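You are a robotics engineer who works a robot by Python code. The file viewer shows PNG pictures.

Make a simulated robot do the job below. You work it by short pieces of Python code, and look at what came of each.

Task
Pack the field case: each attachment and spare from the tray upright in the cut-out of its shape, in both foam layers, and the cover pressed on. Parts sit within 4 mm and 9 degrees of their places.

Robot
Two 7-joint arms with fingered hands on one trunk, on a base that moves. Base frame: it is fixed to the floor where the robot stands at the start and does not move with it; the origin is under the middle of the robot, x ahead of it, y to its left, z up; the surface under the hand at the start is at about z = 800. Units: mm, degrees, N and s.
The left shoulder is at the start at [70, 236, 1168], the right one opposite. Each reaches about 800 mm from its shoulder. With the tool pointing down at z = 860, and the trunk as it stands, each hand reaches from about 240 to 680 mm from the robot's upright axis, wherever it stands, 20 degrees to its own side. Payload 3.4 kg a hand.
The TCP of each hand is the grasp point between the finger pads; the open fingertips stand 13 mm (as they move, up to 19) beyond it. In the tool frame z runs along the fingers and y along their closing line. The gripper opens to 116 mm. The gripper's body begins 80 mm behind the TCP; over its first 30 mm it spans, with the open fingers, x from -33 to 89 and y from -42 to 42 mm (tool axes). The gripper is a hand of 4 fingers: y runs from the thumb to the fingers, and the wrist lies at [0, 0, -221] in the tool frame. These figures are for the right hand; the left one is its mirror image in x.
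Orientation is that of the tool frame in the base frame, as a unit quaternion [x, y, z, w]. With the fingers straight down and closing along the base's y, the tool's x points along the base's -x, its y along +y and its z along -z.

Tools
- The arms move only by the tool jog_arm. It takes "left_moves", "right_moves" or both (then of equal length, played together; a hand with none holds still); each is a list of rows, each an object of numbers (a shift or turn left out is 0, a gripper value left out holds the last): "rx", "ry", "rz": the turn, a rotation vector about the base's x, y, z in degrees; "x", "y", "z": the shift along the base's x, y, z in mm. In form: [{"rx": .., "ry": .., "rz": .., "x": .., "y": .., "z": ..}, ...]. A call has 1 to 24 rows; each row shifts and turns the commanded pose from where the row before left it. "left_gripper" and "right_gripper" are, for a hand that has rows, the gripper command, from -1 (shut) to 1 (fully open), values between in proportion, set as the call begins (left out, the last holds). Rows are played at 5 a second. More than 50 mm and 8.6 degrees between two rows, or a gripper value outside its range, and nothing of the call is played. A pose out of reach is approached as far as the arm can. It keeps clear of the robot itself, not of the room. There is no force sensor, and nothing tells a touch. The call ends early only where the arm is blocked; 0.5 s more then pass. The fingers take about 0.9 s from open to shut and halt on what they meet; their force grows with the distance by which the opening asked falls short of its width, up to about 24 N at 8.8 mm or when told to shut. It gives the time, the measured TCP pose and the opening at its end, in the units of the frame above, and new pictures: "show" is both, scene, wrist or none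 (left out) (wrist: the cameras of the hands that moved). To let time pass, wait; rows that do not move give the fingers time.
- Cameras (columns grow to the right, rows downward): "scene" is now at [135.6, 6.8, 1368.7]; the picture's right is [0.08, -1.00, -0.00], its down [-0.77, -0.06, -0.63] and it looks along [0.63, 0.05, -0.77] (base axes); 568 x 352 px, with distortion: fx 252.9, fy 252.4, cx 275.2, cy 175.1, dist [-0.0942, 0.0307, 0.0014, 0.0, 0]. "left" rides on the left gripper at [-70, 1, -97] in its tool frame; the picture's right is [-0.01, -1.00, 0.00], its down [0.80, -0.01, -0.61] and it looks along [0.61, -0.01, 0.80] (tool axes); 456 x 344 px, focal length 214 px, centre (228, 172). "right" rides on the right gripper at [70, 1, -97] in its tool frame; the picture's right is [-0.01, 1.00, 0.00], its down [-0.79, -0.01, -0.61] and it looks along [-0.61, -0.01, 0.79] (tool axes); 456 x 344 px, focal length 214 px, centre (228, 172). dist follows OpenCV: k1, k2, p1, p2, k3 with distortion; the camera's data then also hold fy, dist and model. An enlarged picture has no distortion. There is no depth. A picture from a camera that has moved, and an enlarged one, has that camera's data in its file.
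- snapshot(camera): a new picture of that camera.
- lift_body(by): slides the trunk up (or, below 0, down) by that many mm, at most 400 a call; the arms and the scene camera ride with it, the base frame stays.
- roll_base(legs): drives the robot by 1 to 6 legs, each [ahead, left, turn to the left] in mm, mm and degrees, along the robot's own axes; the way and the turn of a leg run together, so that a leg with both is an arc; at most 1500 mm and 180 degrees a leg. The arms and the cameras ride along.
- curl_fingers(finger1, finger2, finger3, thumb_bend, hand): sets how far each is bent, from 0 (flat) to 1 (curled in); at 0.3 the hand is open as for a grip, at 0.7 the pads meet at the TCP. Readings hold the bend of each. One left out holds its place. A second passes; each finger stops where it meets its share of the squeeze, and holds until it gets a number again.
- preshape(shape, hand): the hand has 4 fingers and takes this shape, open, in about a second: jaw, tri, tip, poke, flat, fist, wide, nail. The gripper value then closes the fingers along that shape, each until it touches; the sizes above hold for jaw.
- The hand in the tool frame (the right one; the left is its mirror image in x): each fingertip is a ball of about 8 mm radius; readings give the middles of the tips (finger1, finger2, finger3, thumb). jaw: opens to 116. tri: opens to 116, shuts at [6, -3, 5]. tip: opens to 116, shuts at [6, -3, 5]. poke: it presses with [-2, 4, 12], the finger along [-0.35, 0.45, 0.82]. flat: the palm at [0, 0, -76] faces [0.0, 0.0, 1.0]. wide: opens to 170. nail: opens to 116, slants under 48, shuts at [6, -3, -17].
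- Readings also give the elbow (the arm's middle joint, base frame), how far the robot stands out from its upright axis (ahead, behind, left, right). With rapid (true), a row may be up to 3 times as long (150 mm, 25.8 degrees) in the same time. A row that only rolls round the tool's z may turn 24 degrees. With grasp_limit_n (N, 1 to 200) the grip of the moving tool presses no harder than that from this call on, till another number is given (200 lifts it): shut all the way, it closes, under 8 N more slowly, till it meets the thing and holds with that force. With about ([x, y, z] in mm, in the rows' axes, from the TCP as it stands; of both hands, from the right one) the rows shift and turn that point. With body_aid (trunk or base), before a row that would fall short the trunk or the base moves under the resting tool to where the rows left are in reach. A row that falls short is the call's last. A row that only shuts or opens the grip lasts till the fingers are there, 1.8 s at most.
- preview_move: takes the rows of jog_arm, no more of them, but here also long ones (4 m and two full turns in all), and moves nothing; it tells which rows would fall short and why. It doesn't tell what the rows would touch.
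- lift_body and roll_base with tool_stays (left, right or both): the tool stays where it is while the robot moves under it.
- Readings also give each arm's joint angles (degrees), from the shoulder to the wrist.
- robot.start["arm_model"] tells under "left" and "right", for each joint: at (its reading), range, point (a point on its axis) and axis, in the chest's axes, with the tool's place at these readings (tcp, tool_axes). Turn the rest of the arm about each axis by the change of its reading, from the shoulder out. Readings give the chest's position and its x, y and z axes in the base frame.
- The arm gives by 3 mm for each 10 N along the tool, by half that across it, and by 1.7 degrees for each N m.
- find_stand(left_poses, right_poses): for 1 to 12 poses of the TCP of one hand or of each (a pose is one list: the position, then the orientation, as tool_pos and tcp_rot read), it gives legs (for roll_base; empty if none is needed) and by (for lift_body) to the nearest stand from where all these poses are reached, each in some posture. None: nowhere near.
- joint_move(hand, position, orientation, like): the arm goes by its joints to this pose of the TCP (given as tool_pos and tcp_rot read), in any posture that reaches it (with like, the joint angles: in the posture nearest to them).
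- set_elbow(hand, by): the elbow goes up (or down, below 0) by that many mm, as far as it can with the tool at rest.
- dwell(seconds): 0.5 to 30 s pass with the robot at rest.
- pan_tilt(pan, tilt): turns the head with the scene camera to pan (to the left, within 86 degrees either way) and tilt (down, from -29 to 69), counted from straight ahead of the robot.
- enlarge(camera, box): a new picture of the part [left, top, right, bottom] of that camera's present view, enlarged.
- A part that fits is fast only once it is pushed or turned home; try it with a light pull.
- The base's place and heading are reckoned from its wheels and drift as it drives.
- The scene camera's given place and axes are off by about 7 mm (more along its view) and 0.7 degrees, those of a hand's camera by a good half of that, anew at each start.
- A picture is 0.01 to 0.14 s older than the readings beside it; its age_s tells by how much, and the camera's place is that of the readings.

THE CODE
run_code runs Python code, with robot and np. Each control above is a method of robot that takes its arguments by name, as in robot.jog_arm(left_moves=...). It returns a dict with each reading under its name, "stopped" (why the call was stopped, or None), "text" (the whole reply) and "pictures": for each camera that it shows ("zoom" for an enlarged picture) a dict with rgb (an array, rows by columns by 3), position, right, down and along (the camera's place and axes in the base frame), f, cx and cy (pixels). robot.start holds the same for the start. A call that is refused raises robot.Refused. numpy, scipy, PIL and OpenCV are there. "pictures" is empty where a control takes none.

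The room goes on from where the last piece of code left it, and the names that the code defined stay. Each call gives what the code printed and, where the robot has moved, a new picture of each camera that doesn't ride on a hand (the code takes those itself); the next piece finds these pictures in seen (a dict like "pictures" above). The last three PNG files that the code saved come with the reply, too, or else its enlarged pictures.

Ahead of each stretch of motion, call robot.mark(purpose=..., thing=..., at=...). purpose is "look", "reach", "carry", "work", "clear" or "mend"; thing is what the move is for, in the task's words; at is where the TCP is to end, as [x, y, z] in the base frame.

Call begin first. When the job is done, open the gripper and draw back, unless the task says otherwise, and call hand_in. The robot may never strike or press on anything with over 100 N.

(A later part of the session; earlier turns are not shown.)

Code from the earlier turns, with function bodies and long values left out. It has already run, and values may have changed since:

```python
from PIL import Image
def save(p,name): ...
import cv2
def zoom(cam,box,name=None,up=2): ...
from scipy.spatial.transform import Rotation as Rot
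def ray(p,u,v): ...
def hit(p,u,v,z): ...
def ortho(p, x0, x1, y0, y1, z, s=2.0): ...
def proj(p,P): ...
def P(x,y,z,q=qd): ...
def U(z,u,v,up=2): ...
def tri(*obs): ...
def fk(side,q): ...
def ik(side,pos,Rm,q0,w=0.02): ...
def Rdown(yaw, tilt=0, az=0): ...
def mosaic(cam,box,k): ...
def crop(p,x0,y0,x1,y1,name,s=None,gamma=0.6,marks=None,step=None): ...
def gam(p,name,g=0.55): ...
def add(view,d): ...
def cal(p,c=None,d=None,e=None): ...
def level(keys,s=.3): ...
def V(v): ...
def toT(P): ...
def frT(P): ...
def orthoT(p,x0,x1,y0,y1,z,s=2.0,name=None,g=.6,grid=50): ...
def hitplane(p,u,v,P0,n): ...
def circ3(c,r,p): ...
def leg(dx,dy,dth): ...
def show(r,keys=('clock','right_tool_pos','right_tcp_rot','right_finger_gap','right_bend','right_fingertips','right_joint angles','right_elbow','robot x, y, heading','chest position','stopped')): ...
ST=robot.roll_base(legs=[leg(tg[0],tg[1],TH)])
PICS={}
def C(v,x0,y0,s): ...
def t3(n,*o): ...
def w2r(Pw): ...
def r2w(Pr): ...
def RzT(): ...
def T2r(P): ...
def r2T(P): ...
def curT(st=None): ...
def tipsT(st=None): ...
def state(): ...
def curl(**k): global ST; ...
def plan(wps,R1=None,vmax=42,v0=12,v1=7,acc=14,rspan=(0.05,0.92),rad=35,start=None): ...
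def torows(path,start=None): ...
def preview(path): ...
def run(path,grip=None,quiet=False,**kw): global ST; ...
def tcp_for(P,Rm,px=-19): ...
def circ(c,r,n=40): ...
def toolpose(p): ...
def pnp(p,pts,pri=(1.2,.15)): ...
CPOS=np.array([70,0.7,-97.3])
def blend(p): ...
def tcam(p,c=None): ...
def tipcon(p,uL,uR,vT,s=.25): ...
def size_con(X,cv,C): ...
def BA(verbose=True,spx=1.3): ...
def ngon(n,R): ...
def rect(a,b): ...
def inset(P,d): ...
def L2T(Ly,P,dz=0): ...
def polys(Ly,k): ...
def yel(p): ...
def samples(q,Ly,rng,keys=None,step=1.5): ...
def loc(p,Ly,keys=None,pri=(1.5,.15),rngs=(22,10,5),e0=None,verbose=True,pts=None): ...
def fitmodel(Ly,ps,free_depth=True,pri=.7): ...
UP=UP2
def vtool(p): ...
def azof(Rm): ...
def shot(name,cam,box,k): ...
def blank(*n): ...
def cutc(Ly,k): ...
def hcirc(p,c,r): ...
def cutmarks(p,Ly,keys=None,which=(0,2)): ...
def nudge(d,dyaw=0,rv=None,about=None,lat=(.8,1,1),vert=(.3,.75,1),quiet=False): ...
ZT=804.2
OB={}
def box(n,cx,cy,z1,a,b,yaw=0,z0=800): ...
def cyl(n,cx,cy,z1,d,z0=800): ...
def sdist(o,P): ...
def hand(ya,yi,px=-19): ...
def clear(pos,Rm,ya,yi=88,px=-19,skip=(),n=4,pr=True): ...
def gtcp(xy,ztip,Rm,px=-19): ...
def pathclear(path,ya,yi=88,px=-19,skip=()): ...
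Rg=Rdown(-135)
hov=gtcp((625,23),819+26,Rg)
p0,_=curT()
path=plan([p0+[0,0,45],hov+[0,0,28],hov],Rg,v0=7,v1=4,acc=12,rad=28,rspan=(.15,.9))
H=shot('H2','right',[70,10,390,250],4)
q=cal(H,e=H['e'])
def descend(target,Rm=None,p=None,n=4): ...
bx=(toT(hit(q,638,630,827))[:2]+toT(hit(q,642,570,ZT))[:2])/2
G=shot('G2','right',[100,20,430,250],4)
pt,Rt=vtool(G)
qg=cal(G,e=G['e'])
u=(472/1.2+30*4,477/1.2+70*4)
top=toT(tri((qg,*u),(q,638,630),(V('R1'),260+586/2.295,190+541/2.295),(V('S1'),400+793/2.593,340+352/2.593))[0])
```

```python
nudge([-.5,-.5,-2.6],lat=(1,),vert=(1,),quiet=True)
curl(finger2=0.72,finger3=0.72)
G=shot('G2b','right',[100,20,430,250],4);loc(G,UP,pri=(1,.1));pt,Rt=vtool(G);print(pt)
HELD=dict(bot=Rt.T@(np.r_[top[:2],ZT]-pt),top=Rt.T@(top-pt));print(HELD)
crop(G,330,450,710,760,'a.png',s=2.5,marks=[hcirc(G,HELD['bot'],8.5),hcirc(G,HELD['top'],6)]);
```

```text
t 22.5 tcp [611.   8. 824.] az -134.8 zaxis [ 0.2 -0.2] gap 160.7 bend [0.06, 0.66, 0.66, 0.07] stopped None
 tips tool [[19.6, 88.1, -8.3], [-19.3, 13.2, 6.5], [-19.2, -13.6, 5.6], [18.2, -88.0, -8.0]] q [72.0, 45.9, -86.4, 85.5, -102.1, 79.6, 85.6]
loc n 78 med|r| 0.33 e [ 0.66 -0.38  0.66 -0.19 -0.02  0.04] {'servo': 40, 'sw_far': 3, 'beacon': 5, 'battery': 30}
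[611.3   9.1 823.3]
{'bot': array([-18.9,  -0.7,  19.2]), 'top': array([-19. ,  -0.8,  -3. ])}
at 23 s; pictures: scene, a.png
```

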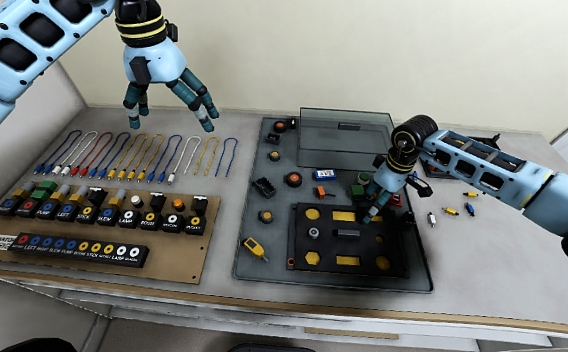

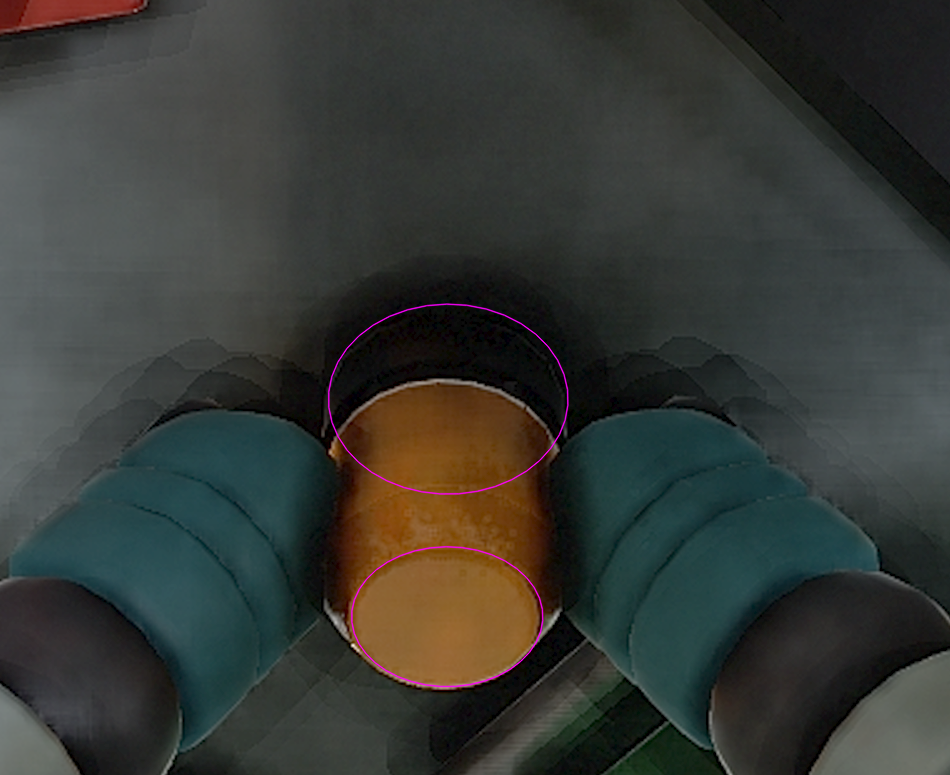

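```python
def carry(Ly,k,Rp,thing,lift=40,hover=5,ya=20,skip=(),c=None,rad=25,rspan=(.15,.88),go=True,yi=88,px=-19):
    c=cutc(Ly,k) if c is None else c
    tgt=c+[0,0,hover]-Rp@HELD['bot'];p0,_=curT();zt=max(p0[2]+lift,tgt[2]+22)
    path=plan([np.r_[p0[:2],zt],np.r_[tgt[:2],zt],tgt],Rp,v0=7,v1=4,acc=12,rad=rad,rspan=rspan);pathclear(path,ya,yi,px,skip=skip)
    if not go: preview(path);return path
    robot.mark(purpose='carry',thing=thing,at=T2r(tgt-[0,0,10]).tolist());run(path)
def check(name,Ly,k,marks=None,box=(50,20,410,260),view=(300,330,1140,830),pts=None):
    P=shot(name,'right',list(box),4);loc(P,Ly,pri=(1,.1),pts=pts);pt,Rt=vtool(P)
    b=pt+Rt@HELD['bot'];print('vision tcp',pt,'az %.1f'%azof(Rt),'tilt',np.degrees(Rt[:2,2]),'| bottom - cut',b-cutc(Ly,k))
    crop(P,*view,'a.png',s=1.5,marks=cutmarks(P,Ly,which=(0,))+(marks(P) if marks else []));return P
del OB['beacon']
carry(UP,'beacon',Rdown(-160),'beacon to its cut-out in the upper layer',ya=13)
P=check('P3',UP,'beacon',lambda P:[hcirc(P,HELD['bot'],8.5),hcirc(P,HELD['top'],6)])
```

```text
path clearance [7.4, 10.7, 23.8, 24.5, 27.7, 28.9, 19.8, 11.3] (9.5, 'upper', 'act+')
t 24.5 tcp [482.   18.2 844. ] az -160.2 zaxis [-0.4 -0.2] gap 160.7 bend [0.06, 0.66, 0.65, 0.07] stopped None
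 tips tool [[19.6, 88.1, -8.3], [-19.3, 13.2, 6.5], [-19.2, -13.6, 5.6], [18.2, -88.0, -8.0]] q [71.0, 64.1, -88.4, 121.2, -105.2, 81.4, 128.8]
 err [ 1.3 -0.4  1. ] [-0.2  0.4 -0.1]
loc n 133 med|r| 0.78 e [-0.33  0.46 -1.74  0.02  0.55 -0.04] {'motor': 63, 'battery': 8, 'servo': 25, 'beacon': 8, 'sw_near': 29}
vision tcp [481.2  18.8 844.9] az -159.8 tilt [-0.5  0.1] | bottom - cut [0.3 0.3 6.8]
at 25 s; pictures: scene, a.png
```

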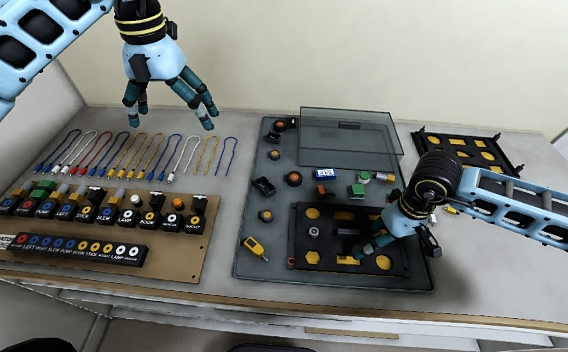

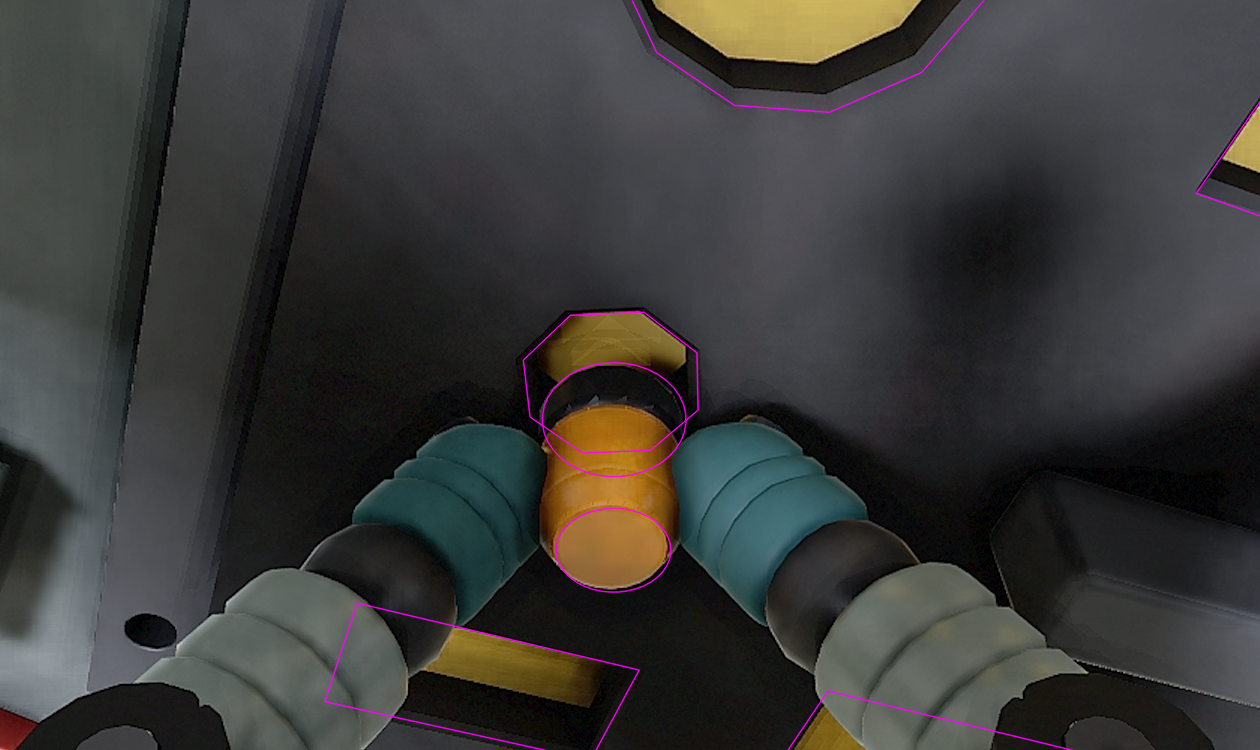

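```python
nudge([-.3,-.3,-10.6],quiet=True)
robot.mark(purpose='clear',thing='beacon',at=ST['right_tool_pos'])
curl(finger2=0.5,finger3=0.5)
P2=shot('P3b','right',[130,90,330,260],4);crop(P2,0,0,800,680,'a.png',s=1);
```

```text
t 26.7 tcp [480.8  18.8 832.8] az -160.2 zaxis [-0.3 -0.2] gap 160.7 bend [0.06, 0.49, 0.49, 0.07] stopped None
 tips tool [[19.6, 88.1, -8.3], [-19.3, 39.1, 5.1], [-18.5, -39.2, 4.7], [18.2, -88.0, -8.0]] q [69.8, 63.9, -89.0, 120.7, -106.6, 80.1, 128.7]
at 27 s; pictures: scene, a.png
```

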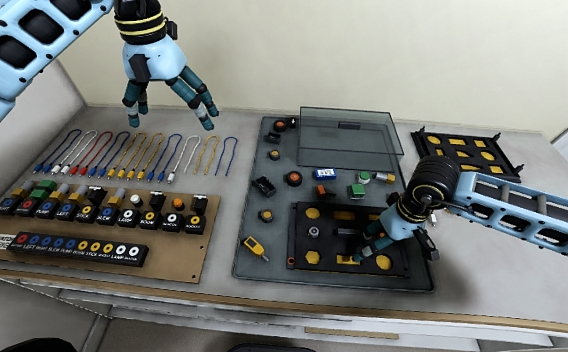

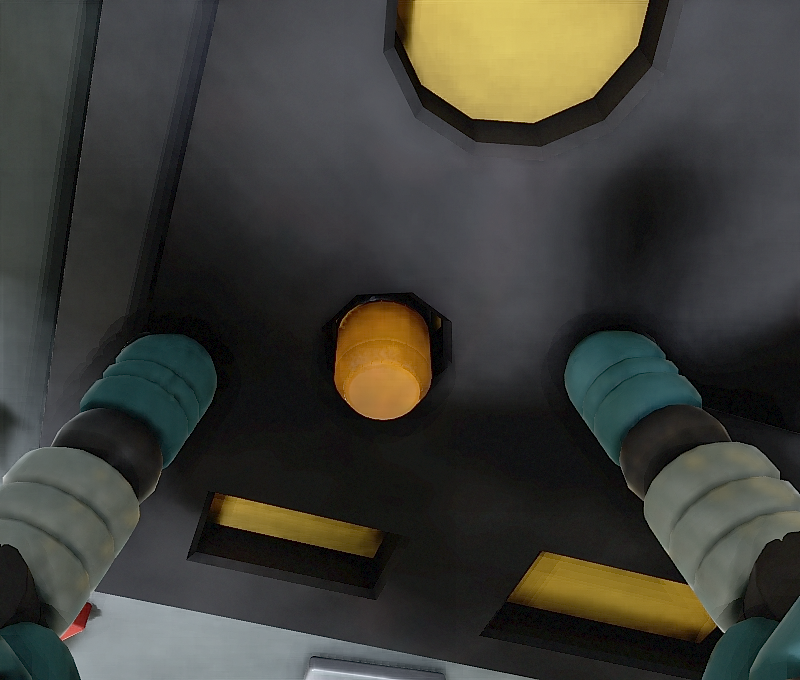

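```python
UP['filled'].add('beacon');cyl('beacon',498.6,24.4,832,17)
a=C('S1',400,340,1400/540);b=C('R1',260,190,min(1400/610,1000/410));c=C('S0',480,300,1400/460)
H2=cal(PICS['H2'],e=PICS['H2']['e']);G2=cal(PICS['G2'],e=PICS['G2']['e'])
for n,pa,pb,ph in [('motFL',(966,193),(384,777),(263,641)),('motFR',(1057,211),(291,759),(191,567)),('motBR',(1061,146),(281,837),(114,609)),('motBL',(973,124),(369,855),(193,683)),('motbFR',(1025,261),(310,720),(226,517))]:
    t3(n,a(*pa),b(*pb),(H2,*ph))
def Rz3(a): return Rot.from_euler('z',a,degrees=True).as_matrix()
def boxw(x0,x1,y0,y1,z0,z1):
    B=np.array([[x0,y0,z0],[x1,y0,z0],[x1,y1,z0],[x0,y1,z0]],float);T=B.copy();T[:,2]=z1
    return [B,T]+[np.array([B[i],T[i]]) for i in range(4)]
def ringz(r,z,c=(0,0),n=36,ph=0): return np.array([[c[0]+r*np.cos(t+ph),c[1]+r*np.sin(t+ph),z] for t in np.arange(n)*2*np.pi/n])
def ringy(r,y,zc): return np.array([[r*np.cos(t),y,zc+r*np.sin(t)] for t in np.arange(36)*2*np.pi/36])
MOD={}  # wire models: origin at the bottom, y along the layer's long side
MOD['motor']=boxw(-9.5,9.5,-25.5,-6,0,18)+[ringy(9,-6,9),ringy(9,23.5,9),ringy(8,25.5,9)]
POSE={'motor':[688.7,-21.5,-13.5]}
def wire(k,q,pose=None,z=ZT):
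    x,y,yaw=pose if pose is not None else POSE[k]
    return [proj(q,frT(w@Rz3(yaw).T+[x,y,z])) for w in MOD[k]]
def overlay(k,qs,name='a.png',pad=14,size=560,pose=None,z=ZT,extra=None):
    ims=[]
    for q in qs:
        ws=wire(k,q,pose,z);A=np.vstack(ws);cc=(A.min(0)+A.max(0))/2;h=np.ptp(A,axis=0).max()/2*1.25+pad
        x0,y0=np.round(cc-h);n=int(2*h);s=size/n
        im=crop(q,x0,y0,x0+n,y0+n,None,s=s,marks=ws);ims.append(cv2.resize(im,(size,size)));print('crop origin',x0,y0,'scale %.3f'%s)
    Image.fromarray(np.hstack(ims)).save(name)
overlay('motor',[H2,V('R1'),V('S1')],size=500)
MOD['hex']=[ringz(16.8,0,n=6,ph=np.pi/2),ringz(16.8,8,n=6,ph=np.pi/2),ringz(13,19.5)]
POSE['hex']=[684.3,38,30]
overlay('hex',[G2,V('R1'),V('S1')],'b.png',size=500)
```

```text
motFL [678.2 -25.5 822.3] [1.1 0.5 0.7]
motFR [672.7 -43.9 823.6] [0.5 0.9 0.8]
motBR [692.7 -49.6 822.2] [0.3 0.5 0.7]
motBL [696.6 -30.4 823.8] [0.3 0.3 0.2]
motbFR [673.1 -43.9 804.5] [0.5 0.4 0.1]
crop origin 69.0 455.0 scale 1.377
crop origin 357.0 453.0 scale 3.106
crop origin 682.0 336.0 scale 3.311
crop origin 251.0 704.0 scale 2.128
crop origin 497.0 469.0 scale 4.310
crop origin 603.0 357.0 scale 4.902
at 27 s; pictures: a.png, b.png
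```

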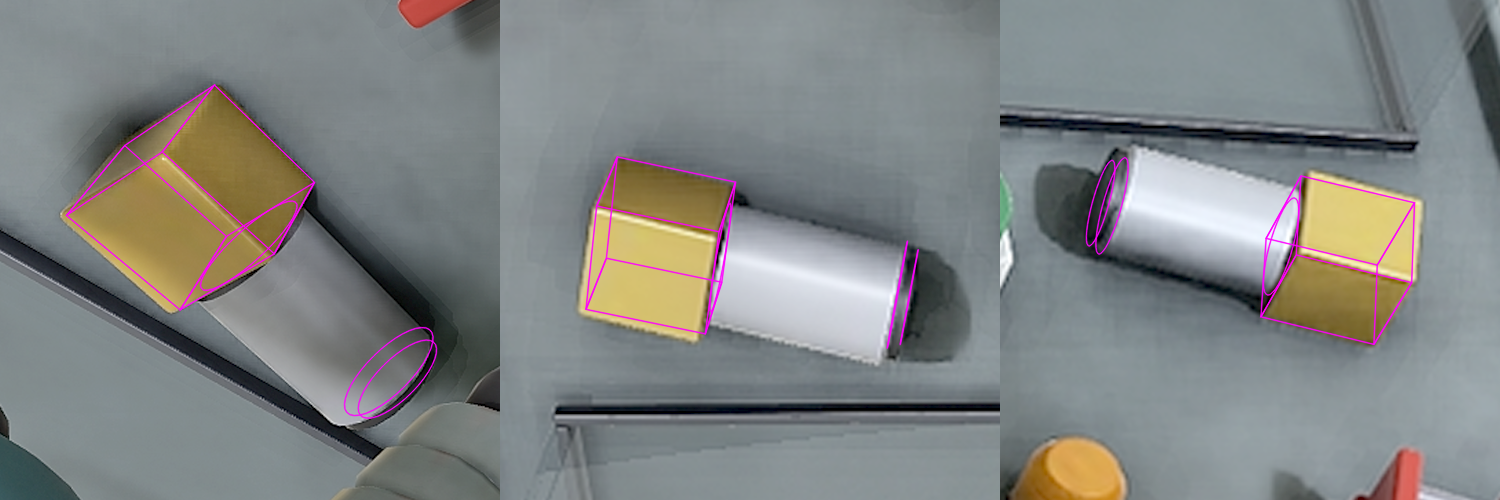

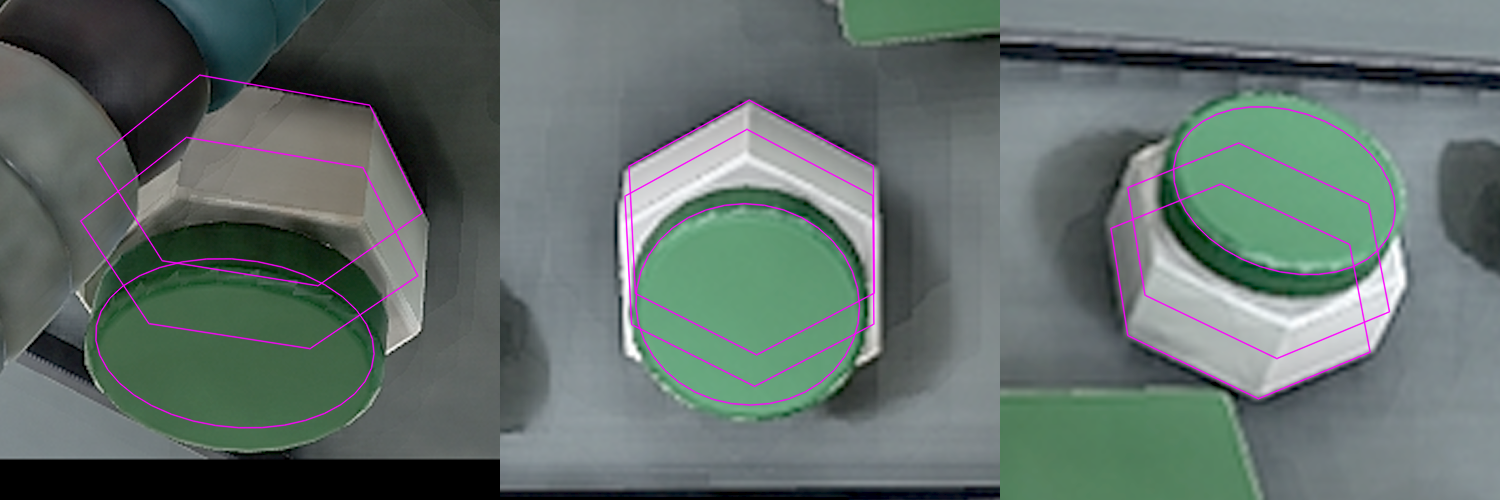

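```python
MOD['motor']=boxw(-10,10,-25.5,-6,0,19)+[ringy(9.3,-6,9.6),ringy(9.3,23,9.6),ringy(8,25.3,9.6)];POSE['motor']=[689.0,-21.7,-14]
MOD['hex']=[ringz(17,0,n=6,ph=np.pi/2),ringz(17,15,n=6,ph=np.pi/2),ringz(13.7,20.3)];POSE['hex']=[684.6,38,30]
box('motor',689,-21.7,823.2,20,51,-14);cyl('hex',684.6,38,824.7,27.5);cyl('hexb',684.6,38,819.2,34)
def mpt(k,dx=0,dy=0): x,y,yaw=POSE[k];return (Rz3(yaw)@[dx,dy,0])[:2]+[x,y]
Rg=Rdown(-194,6,-14);g=gtcp(mpt('motor',0,-2.5),817.5,Rg);clear(g,Rg,39,n=5)
def approach(g,Rg,thing,h=24,lift=40,ya=30,rspan=(.15,.88),rad=28,yi=88,px=-19,go=True,via=None,skip=()):
    p0,_=curT();hov=g+[0,0,h];zt=max(p0[2]+lift,hov[2]+22)
    path=plan([np.r_[p0[:2],zt]]+(via or [])+[np.r_[hov[:2],zt],hov],Rg,v0=8,v1=4,acc=12,rad=rad,rspan=rspan);pathclear(path,ya,yi,px,skip)
    if not go: preview(path);return path
    robot.mark(purpose='reach',thing=thing,at=T2r(g).tolist());run(path)
approach(g,Rg,'motor on the tray',ya=39,go=False);
Image.fromarray(np.zeros((4,4,3),np.uint8)).save('a.png')
approach(g,Rg,'motor on the tray',ya=39)
def look(name,Ly,box=(50,0,410,250),pts=None):
    P=shot(name,'right',list(box),4)
    if Ly is not None: loc(P,Ly,pri=(1,.1),pts=pts)
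    else: P['e']=np.zeros(6)
    pt,Rt=vtool(P);print('vision tcp',pt,'az %.1f'%azof(Rt),'tilt',np.degrees(Rt[:2,2]));return P,cal(P,e=P['e'])
H,q=look('H4',UP)
crop(H,0,0,1440,1000,'a.png',s=1,marks=wire('motor',q)+wire('hex',q)+cutmarks(H,UP,which=(0,)));
```

```text
[(1.8, 'hexb', 'act+'), (2.7, 'motor', 'act+'), (3.4, 'hex', 'act+'), (6.7, 'tray', 'act+'), (10.3, 'cover', 'act+')]
path clearance [4.0, 9.6, 19.3, 31.3, 36.9, 33.2, 35.1, 26.6, 13.7, 11.2] (11.1, 'cover', 'act+')
10 rows; every row is in reach
right fingertips at the last pose, as now bent (base frame): [[674.0, 30.0, 851.0], [696.0, -29.0, 842.0], [672.0, -103.0, 842.0], [620.0, -138.0, 851.0]]
path clearance [4.0, 9.6, 19.3, 31.3, 36.9, 33.2, 35.1, 26.6, 13.7, 11.2] (11.1, 'cover', 'act+')
t 29.2 tcp [667.1 -18.8 844.7] az 165.9 zaxis [ 6.1 -1.5] gap 160.7 bend [0.05, 0.5, 0.5, 0.07] stopped None
 tips tool [[19.6, 88.1, -8.3], [-19.1, 37.6, 4.4], [-18.7, -36.9, 4.8], [18.2, -88.0, -8.0]] q [74.6, 43.3, -84.1, 75.8, -104.4, 78.3, 137.9]
 err [-2.3  0.6 -1.5] [-0.  -0.3 -0.1]
too few 0
vision tcp [668.2 -18.9 845.4] az 165.8 tilt [ 6.  -1.5]
Traceback (most recent call last):
  File "code42", line 19, in <module>
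    H,q=look('H4',UP)
        ~~~~^^^^^^^^^
  File "code42", line 18, in look
    pt,Rt=vtool(P);print('vision tcp',pt,'az %.1f'%azof(Rt),'tilt',np.degrees(Rt[:2,2]));return P,cal(P,e=P['e'])
                                                                                                          ~^^^^^
KeyError: 'e'
at 29 s; pictures: scene
```

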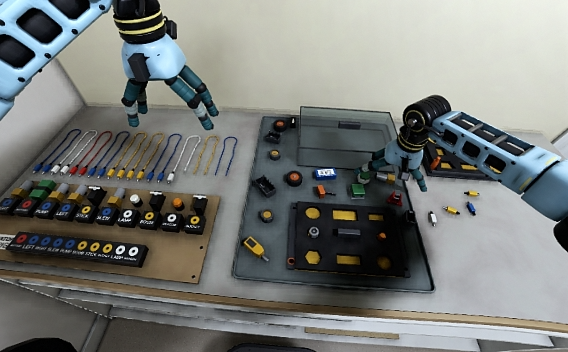

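```python
def look(name,Ly,box=(50,0,410,250),pts=None):
    P=shot(name,'right',list(box),4);P['e']=np.zeros(6)
    if Ly is not None: loc(P,Ly,pri=(1,.1),pts=pts)
    pt,Rt=vtool(P);print('vision tcp',pt,'az %.1f'%azof(Rt),'tilt',np.degrees(Rt[:2,2]));return P,cal(P,e=P['e'])
H=PICS['H4'];H['e']=np.zeros(6);q=cal(H)
crop(H,0,0,1440,1000,'a.png',s=1,marks=wire('motor',q)+wire('hex',q));
```

```text
at 29 s; pictures: a.png
```

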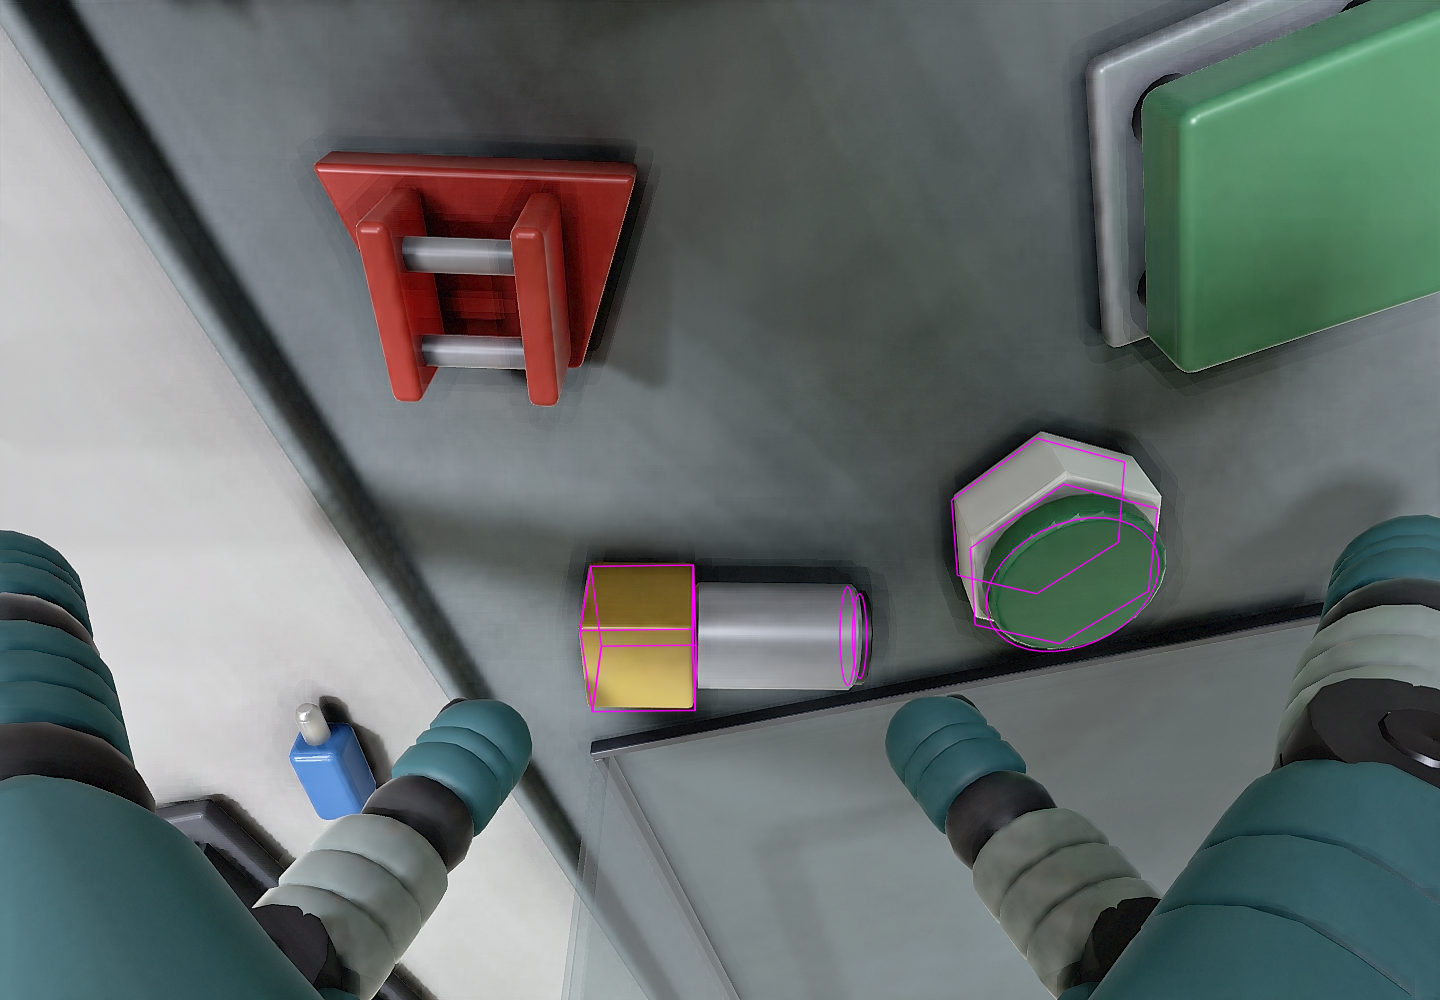

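```python
MOD['motor']=boxw(-10,10,-26,-6.4,0,19)+[ringy(9.3,-6,9.6),ringy(9.3,24,9.6),ringy(8,26,9.6)];POSE['motor']=[688.7,-21.2,-14]
descend(gtcp(mpt('motor',0,-1),817.5,Rg),Rg,H)
G,qg=look('G4',None,box=(80,60,380,260))
crop(G,200,200,1000,700,'b.png',s=1.4,marks=wire('motor',qg));print(tipsT()[1:3])
```

```text
shift [  1.2   1.5 -23.2] turn [0.  0.  0.2]
t 30.5 tcp [670.  -18.1 821. ] az 165.9 zaxis [ 6.2 -1.5] gap 160.7 bend [0.06, 0.5, 0.5, 0.07] stopped None
 tips tool [[19.6, 88.1, -8.3], [-19.1, 37.6, 4.4], [-18.7, -36.9, 4.8], [18.2, -88.0, -8.0]] q [72.5, 41.7, -84.8, 73.2, -105.4, 75.5, 137.3]
 err [ 1.7 -0.8 -0.5] [-0.  -0.1 -0.2]
vision tcp [670.2 -18.5 820.9] az 165.9 tilt [ 6.1 -1.5]
[[698.1  13.6 818.8]
 [679.6 -58.5 818.3]]
at 30 s; pictures: scene, b.png
```

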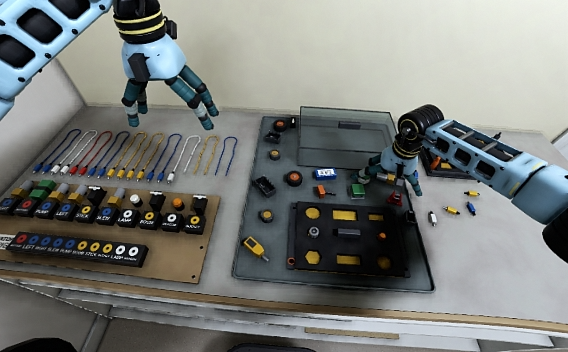

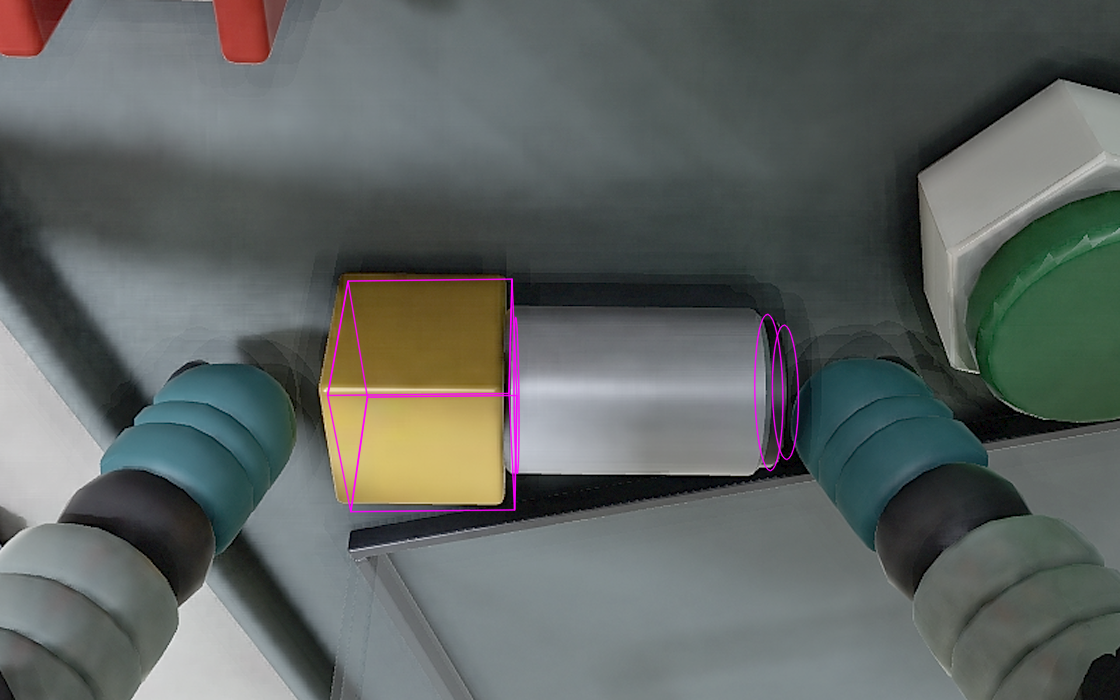

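```python
def grip(k,width,pose=None,b=None,pair=('finger2','finger3'),G=None):
    b=b or min(.74,.3+(66-(width/2+8))/145+.12)
    curl(**{pair[0]:b,pair[1]:b})
    t=np.array(ST['right_fingertips']);i,j=(1,2) if pair[0]=='finger2' else (0,3)
    gap=t[i,1]-t[j,1]-16;print('pinch gap %.1f'%gap,'for width',width)
    assert width-7<gap<width+2,'grip not as expected'
    pt,Rt=vtool(G) if G is not None else curT()
    x,y,yaw=pose or POSE[k]
    HELD.clear();HELD.update(k=k,bot=Rt.T@(np.array([x,y,ZT])-pt),R=Rt.T@Rz3(yaw));print('held',HELD['bot'])
def hwire(P): return [proj(tcam(P),w@HELD['R'].T+HELD['bot']) for w in MOD[HELD['k']]]
def Rplace(yaw): return Rz3(yaw)@HELD['R'].T
POSE['motor']=list(mpt('motor',-.6,-.9))+[-14]
grip('motor',52,G=G);del OB['motor']
carry(UP,'motor',Rplace(0),'motor to its cut-out in the upper layer',ya=33,lift=48)
P=check('P4',UP,'motor',hwire)
```

```text
t 31.3 tcp [670.6 -18.3 823.1] az 165.9 zaxis [ 6.2 -1.5] gap 160.7 bend [0.05, 0.54, 0.53, 0.07] stopped None
 tips tool [[19.6, 88.1, -8.3], [-18.4, 31.8, 5.4], [-18.5, -32.4, 6.2], [18.2, -88.0, -8.0]] q [72.5, 41.8, -84.8, 73.3, -105.4, 75.6, 137.4]
pinch gap 48.2 for width 52
held [-16.1   1.   18.6]
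path clearance [7.2, 10.0, 18.7, 35.8, 32.2, 41.1, 32.3, 22.3, 21.8, 35.1, 21.7, 12.4] (10.5, 'upper', 'act-')
t 34.2 tcp [422.2 104.2 837.6] az 179.8 zaxis [ 6.2 -0. ] gap 160.7 bend [0.06, 0.54, 0.53, 0.07] stopped None
 tips tool [[19.6, 88.1, -8.3], [-18.4, 31.8, 5.4], [-18.5, -32.4, 6.2], [18.2, -88.0, -8.0]] q [65.9, 54.1, -90.5, 135.2, -120.6, 85.2, 172.9]
 err [-0.5  0.7 -2.9] [-0.1  0.1 -0.1]
loc n 152 med|r| 0.45 e [ 0.65  0.99 -0.28 -0.05 -0.02  0.05] {'battery': 78, 'servo': 28, 'hex': 16, 'sw_far': 15, 'sw_near': 15}
vision tcp [423.5 104.2 838.8] az 179.9 tilt [ 6.2 -0.1] | bottom - cut [0.8 0.6 3.3]
at 34 s; pictures: scene, a.png
```

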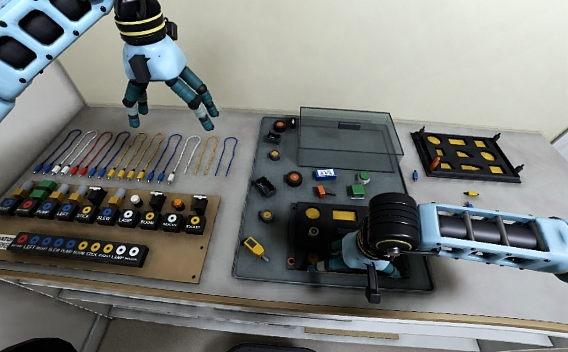

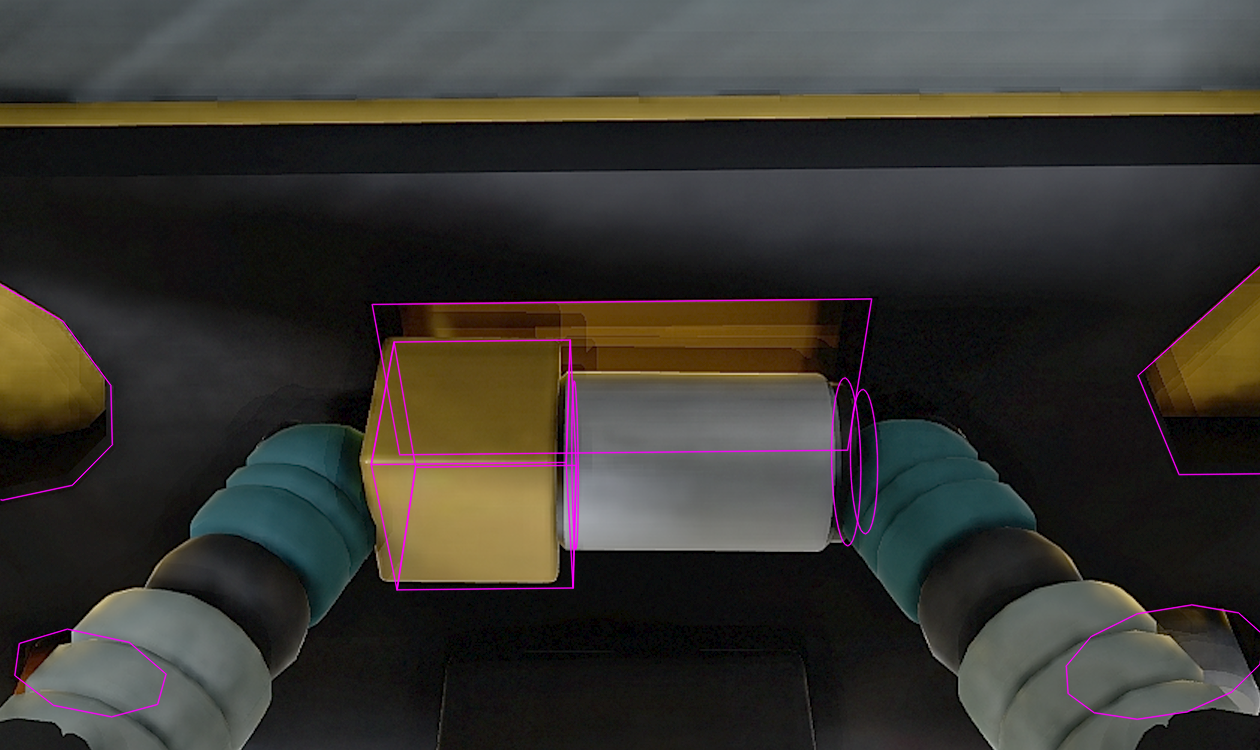

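```python
def release(thing,b,pair=('finger2','finger3')):
    robot.mark(purpose='clear',thing=thing,at=ST['right_tool_pos'])
    curl(**{pair[0]:b,pair[1]:b})
    P2=shot('rel','right',[110,90,350,260],3);crop(P2,0,0,720,510,'b.png',s=1.2)
nudge([-.5,.6,-7.2],quiet=True)
release('motor',0.49)
```

```text
t 36.8 tcp [423.4 104.8 832.6] az 180.0 zaxis [ 6.2 -0. ] gap 160.7 bend [0.05, 0.49, 0.48, 0.07] stopped None
 tips tool [[19.6, 88.1, -8.3], [-18.8, 39.2, 5.5], [-19.2, -40.6, 5.9], [18.2, -88.0, -8.0]] q [65.2, 53.7, -91.0, 134.4, -121.6, 84.6, 172.9]
at 37 s; pictures: scene, b.png
```

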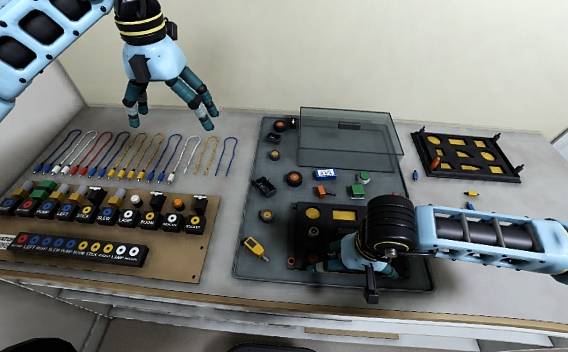

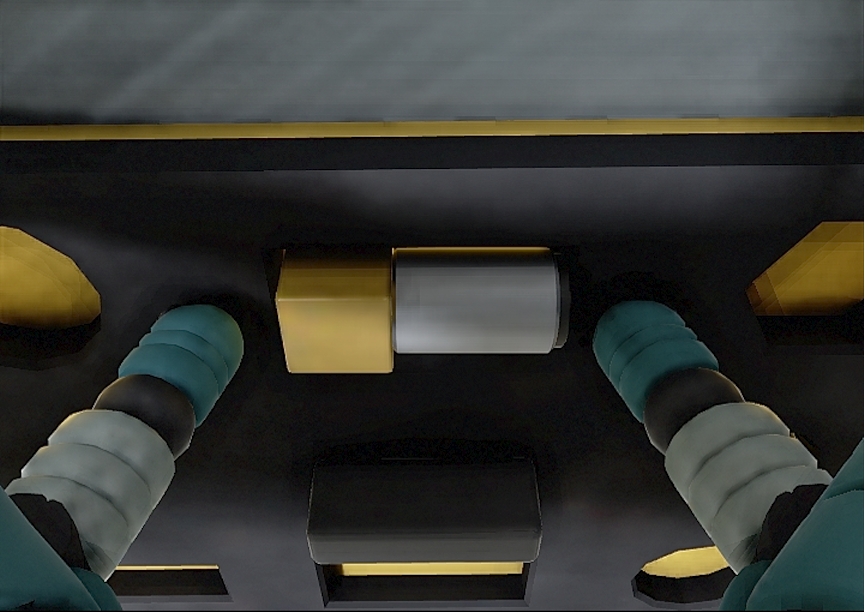

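```python
UP['filled'].add('motor');box('motor',440.7,104.5,828.5,20,52,0)
Rg=Rdown(-180);g=gtcp(mpt('hex'),817.8,Rg);clear(g,Rg,40)
approach(g,Rg,'hexagonal jar on the tray',ya=40,lift=45)
H,q=look('H5',None)
crop(H,200,200,1240,850,'a.png',s=1.2,marks=wire('hex',q));
```

```text
[(7.0, 'tray', 'act+'), (10.9, 'red', 'idle-'), (14.7, 'hexb', 'act+'), (17.9, 'hex', 'act+')]
path clearance [6.3, 14.8, 30.4, 26.5, 30.1, 46.3, 45.0, 38.2, 37.5, 25.2, 22.1] (21.8, 'cover', 'act+')
t 40.3 tcp [663.4  39.3 847.6] az -179.8 zaxis [0.1 0.1] gap 160.7 bend [0.05, 0.49, 0.49, 0.07] stopped None
 tips tool [[19.6, 88.1, -8.3], [-18.8, 39.2, 5.5], [-19.6, -38.8, 5.3], [18.2, -88.0, -8.0]] q [73.5, 33.4, -80.7, 69.0, -102.9, 84.9, 125.4]
 err [-2.2  1.3 -0.9] [ 0.1 -0.1  0.2]
vision tcp [664.5  38.3 847.7] az -179.8 tilt [0.1 0.1]
at 40 s; pictures: scene, a.png
```

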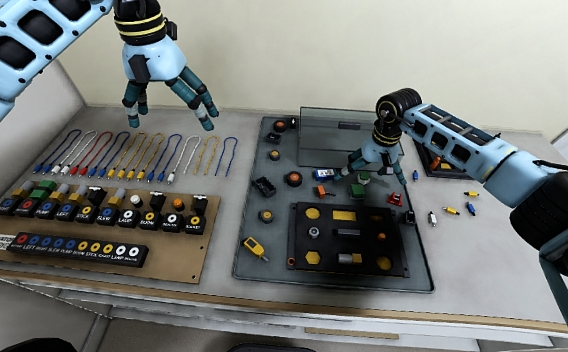

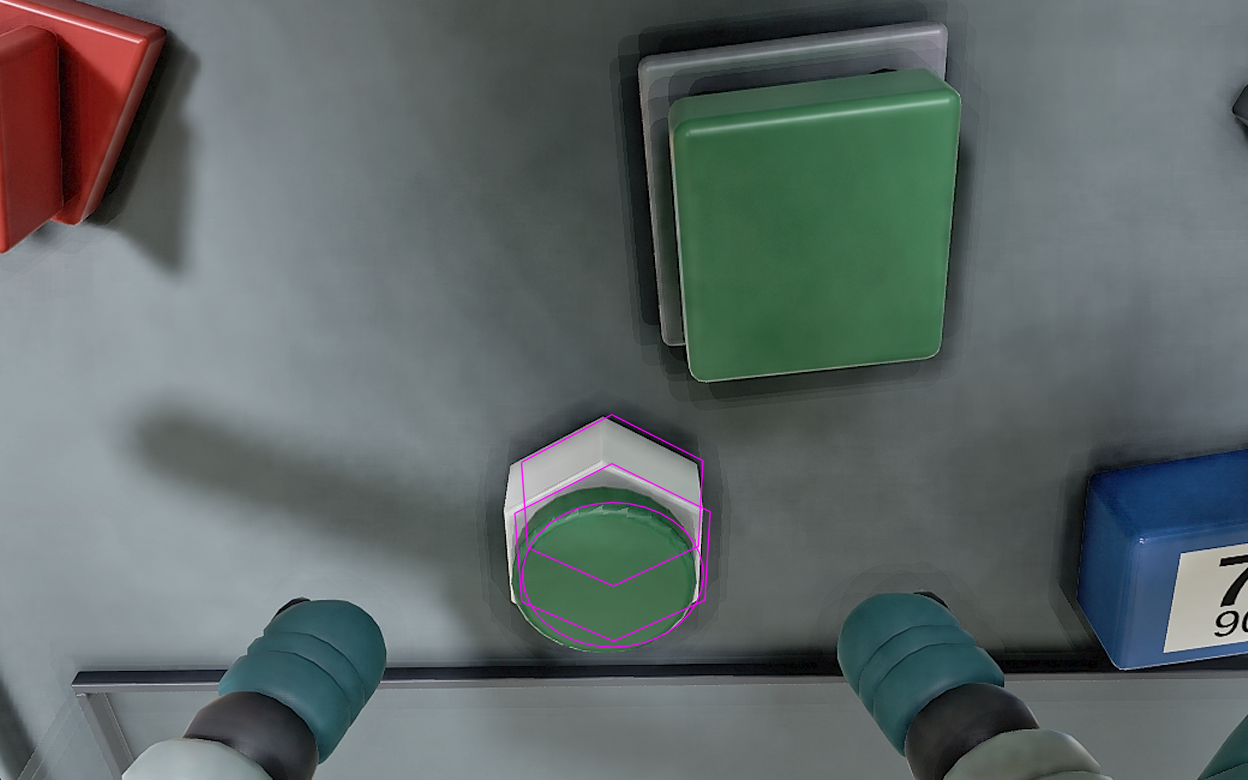

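```python
POSE['hex']=[685.0,36.7,30]
descend(gtcp(mpt('hex'),817.8,Rg),Rg,H)
grip('hex',29.5);del OB['hex'],OB['hexb']
carry(UP,'hex',Rplace(60),'hexagonal jar to its cut-out in the upper layer',ya=21,lift=50,hover=6)
P=check('P5',UP,'hex',hwire)
```

```text
shift [  1.5  -1.6 -23.2] turn [-0.   0.  -0.2]
t 41.4 tcp [666.6  37.1 824.1] az -179.8 zaxis [0.1 0.2] gap 160.7 bend [0.06, 0.49, 0.49, 0.07] stopped None
 tips tool [[19.6, 88.1, -8.3], [-18.8, 39.2, 5.5], [-19.6, -38.8, 5.3], [18.2, -88.0, -8.0]] q [71.7, 32.1, -81.3, 65.8, -103.6, 82.3, 123.7]
 err [ 1.7 -0.5 -0.3] [0.1 0.  0.2]
t 42.8 tcp [666.6  37.  824.6] az -179.9 zaxis [0.1 0.1] gap 160.7 bend [0.05, 0.61, 0.61, 0.07] stopped None
 tips tool [[19.6, 88.1, -8.3], [-19.7, 20.8, 7.9], [-18.2, -20.7, 6.7], [18.2, -88.0, -8.0]] q [71.7, 32.1, -81.3, 65.8, -103.7, 82.3, 123.7]
pinch gap 25.5 for width 29.5
held [-18.4  -0.4  20.4]
path clearance [9.4, 19.4, 27.8, 33.0, 33.3, 41.0, 40.1, 25.6, 23.5, 36.1, 23.3, 14.0] (12.1, 'upper', 'act-')
t 45.7 tcp [423.8 174.4 847. ] az -150.1 zaxis [-0.1  0.2] gap 160.7 bend [0.06, 0.61, 0.61, 0.07] stopped None
 tips tool [[19.6, 88.1, -8.3], [-19.7, 20.8, 7.9], [-18.2, -20.7, 6.7], [18.2, -88.0, -8.0]] q [69.5, 36.9, -90.1, 124.1, -110.6, 88.7, 148.0]
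 err [-0.8 -1.4  1.8] [ 0.1  0.1 -0.2]
loc n 70 med|r| 0.24 e [-1.72 -1.02 -0.04 -0.23  0.5  -0.09] {'hex': 24, 'sw_far': 19, 'battery': 27}
vision tcp [424.8 174.5 846.7] az -149.8 tilt [-0.   0.6] | bottom - cut [ 0.1 -1.1  7.5]
at 46 s; pictures: scene, a.png
```

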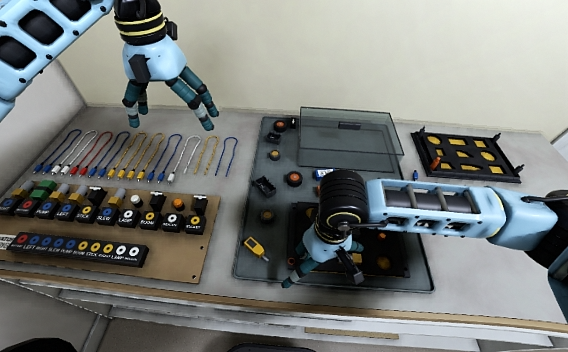

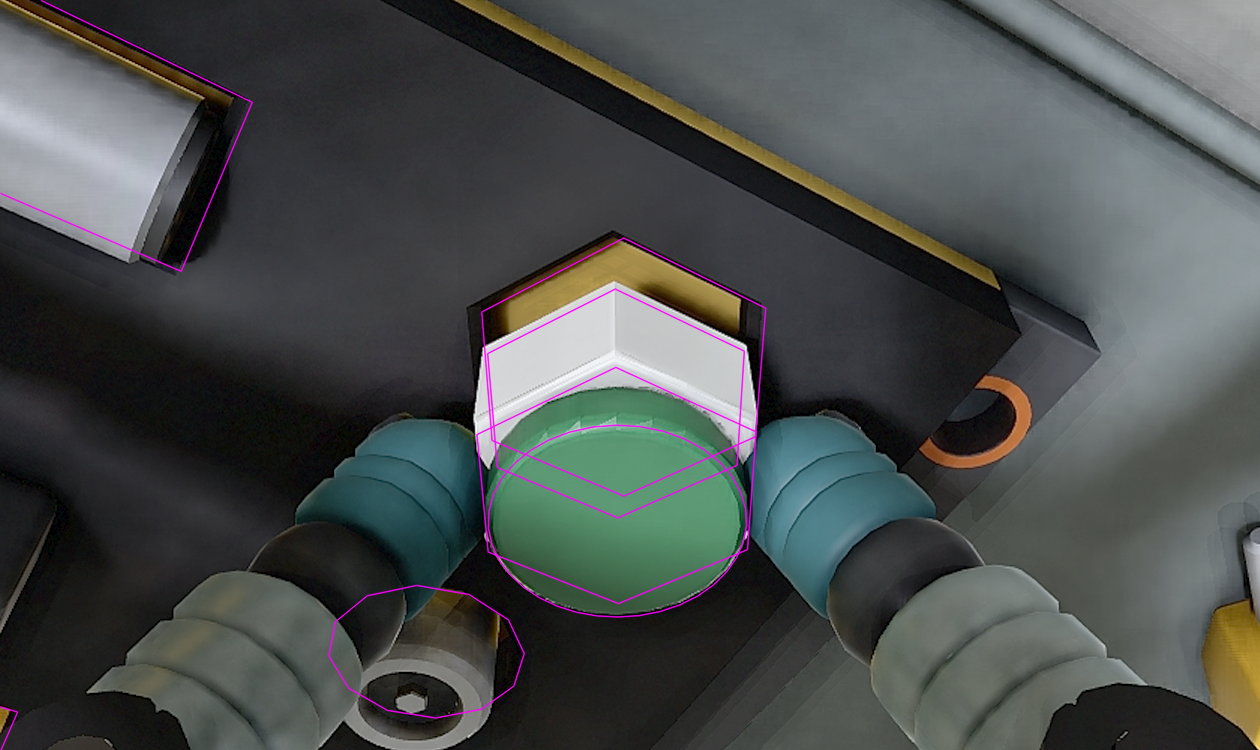

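```python
nudge([.5,.3,-12],quiet=True)
release('hexagonal jar',0.465)
```

```text
t 48.0 tcp [425.2 175.5 834.3] az -150.1 zaxis [-0.1  0.2] gap 160.7 bend [0.05, 0.46, 0.44, 0.07] stopped None
 tips tool [[19.6, 88.1, -8.3], [-19.4, 41.9, 6.3], [-18.9, -45.8, 6.0], [18.2, -88.0, -8.0]] q [68.3, 36.6, -91.2, 123.1, -112.4, 87.5, 147.7]
at 48 s; pictures: scene, b.png
```

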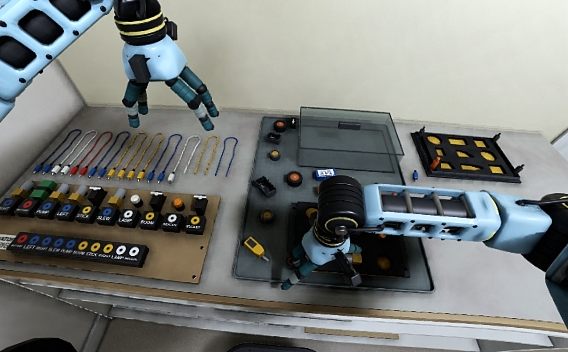

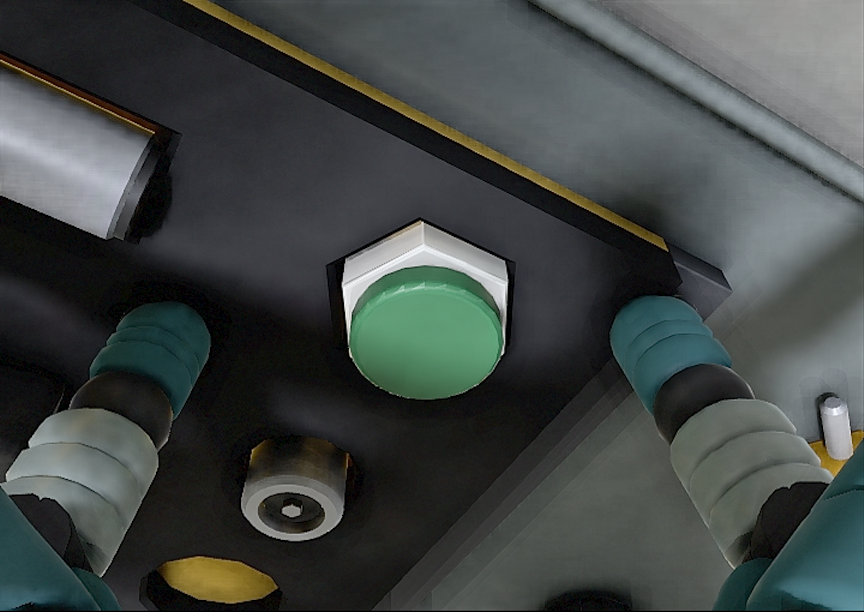

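```python
UP['filled'].add('hex');cyl('hex',440.7,184.7,830,34)
MOD['battery']=boxw(-14,14,-29,29,0,19.5);POSE['battery']=[686.2,147.6,10.5]
Rg=Rdown(-169.5);g=gtcp(mpt('battery'),818.2,Rg);clear(g,Rg,44)
approach(g,Rg,'battery on the tray',ya=44,lift=45)
H,q=look('H6',None)
crop(H,200,200,1240,850,'a.png',s=1.2,marks=wire('battery',q));
```

```text
[(3.5, 'wheelA', 'idle+'), (6.3, 'battery', 'act+'), (7.4, 'tray', 'act+'), (7.6, 'compactor', 'idle-')]
path clearance [5.8, 19.0, 24.7, 26.6, 40.5, 47.1, 47.6, 43.3, 29.0, 14.8, 11.8] (11.6, 'cover', 'act-')
t 50.7 tcp [664.8 144.6 849.4] az -169.5 zaxis [-0.3 -0.2] gap 160.7 bend [0.06, 0.46, 0.46, 0.07] stopped None
 tips tool [[19.6, 88.1, -8.3], [-19.0, 43.4, 5.0], [-18.4, -43.0, 4.7], [18.2, -88.0, -8.0]] q [75.3, 17.2, -82.5, 60.1, -103.8, 85.8, 122.4]
 err [-2.8  0.5  0.5] [-0.2  0.3  0. ]
vision tcp [666.2 144.6 849.1] az -169.4 tilt [-0.3 -0.2]
at 51 s; pictures: scene, a.png
```

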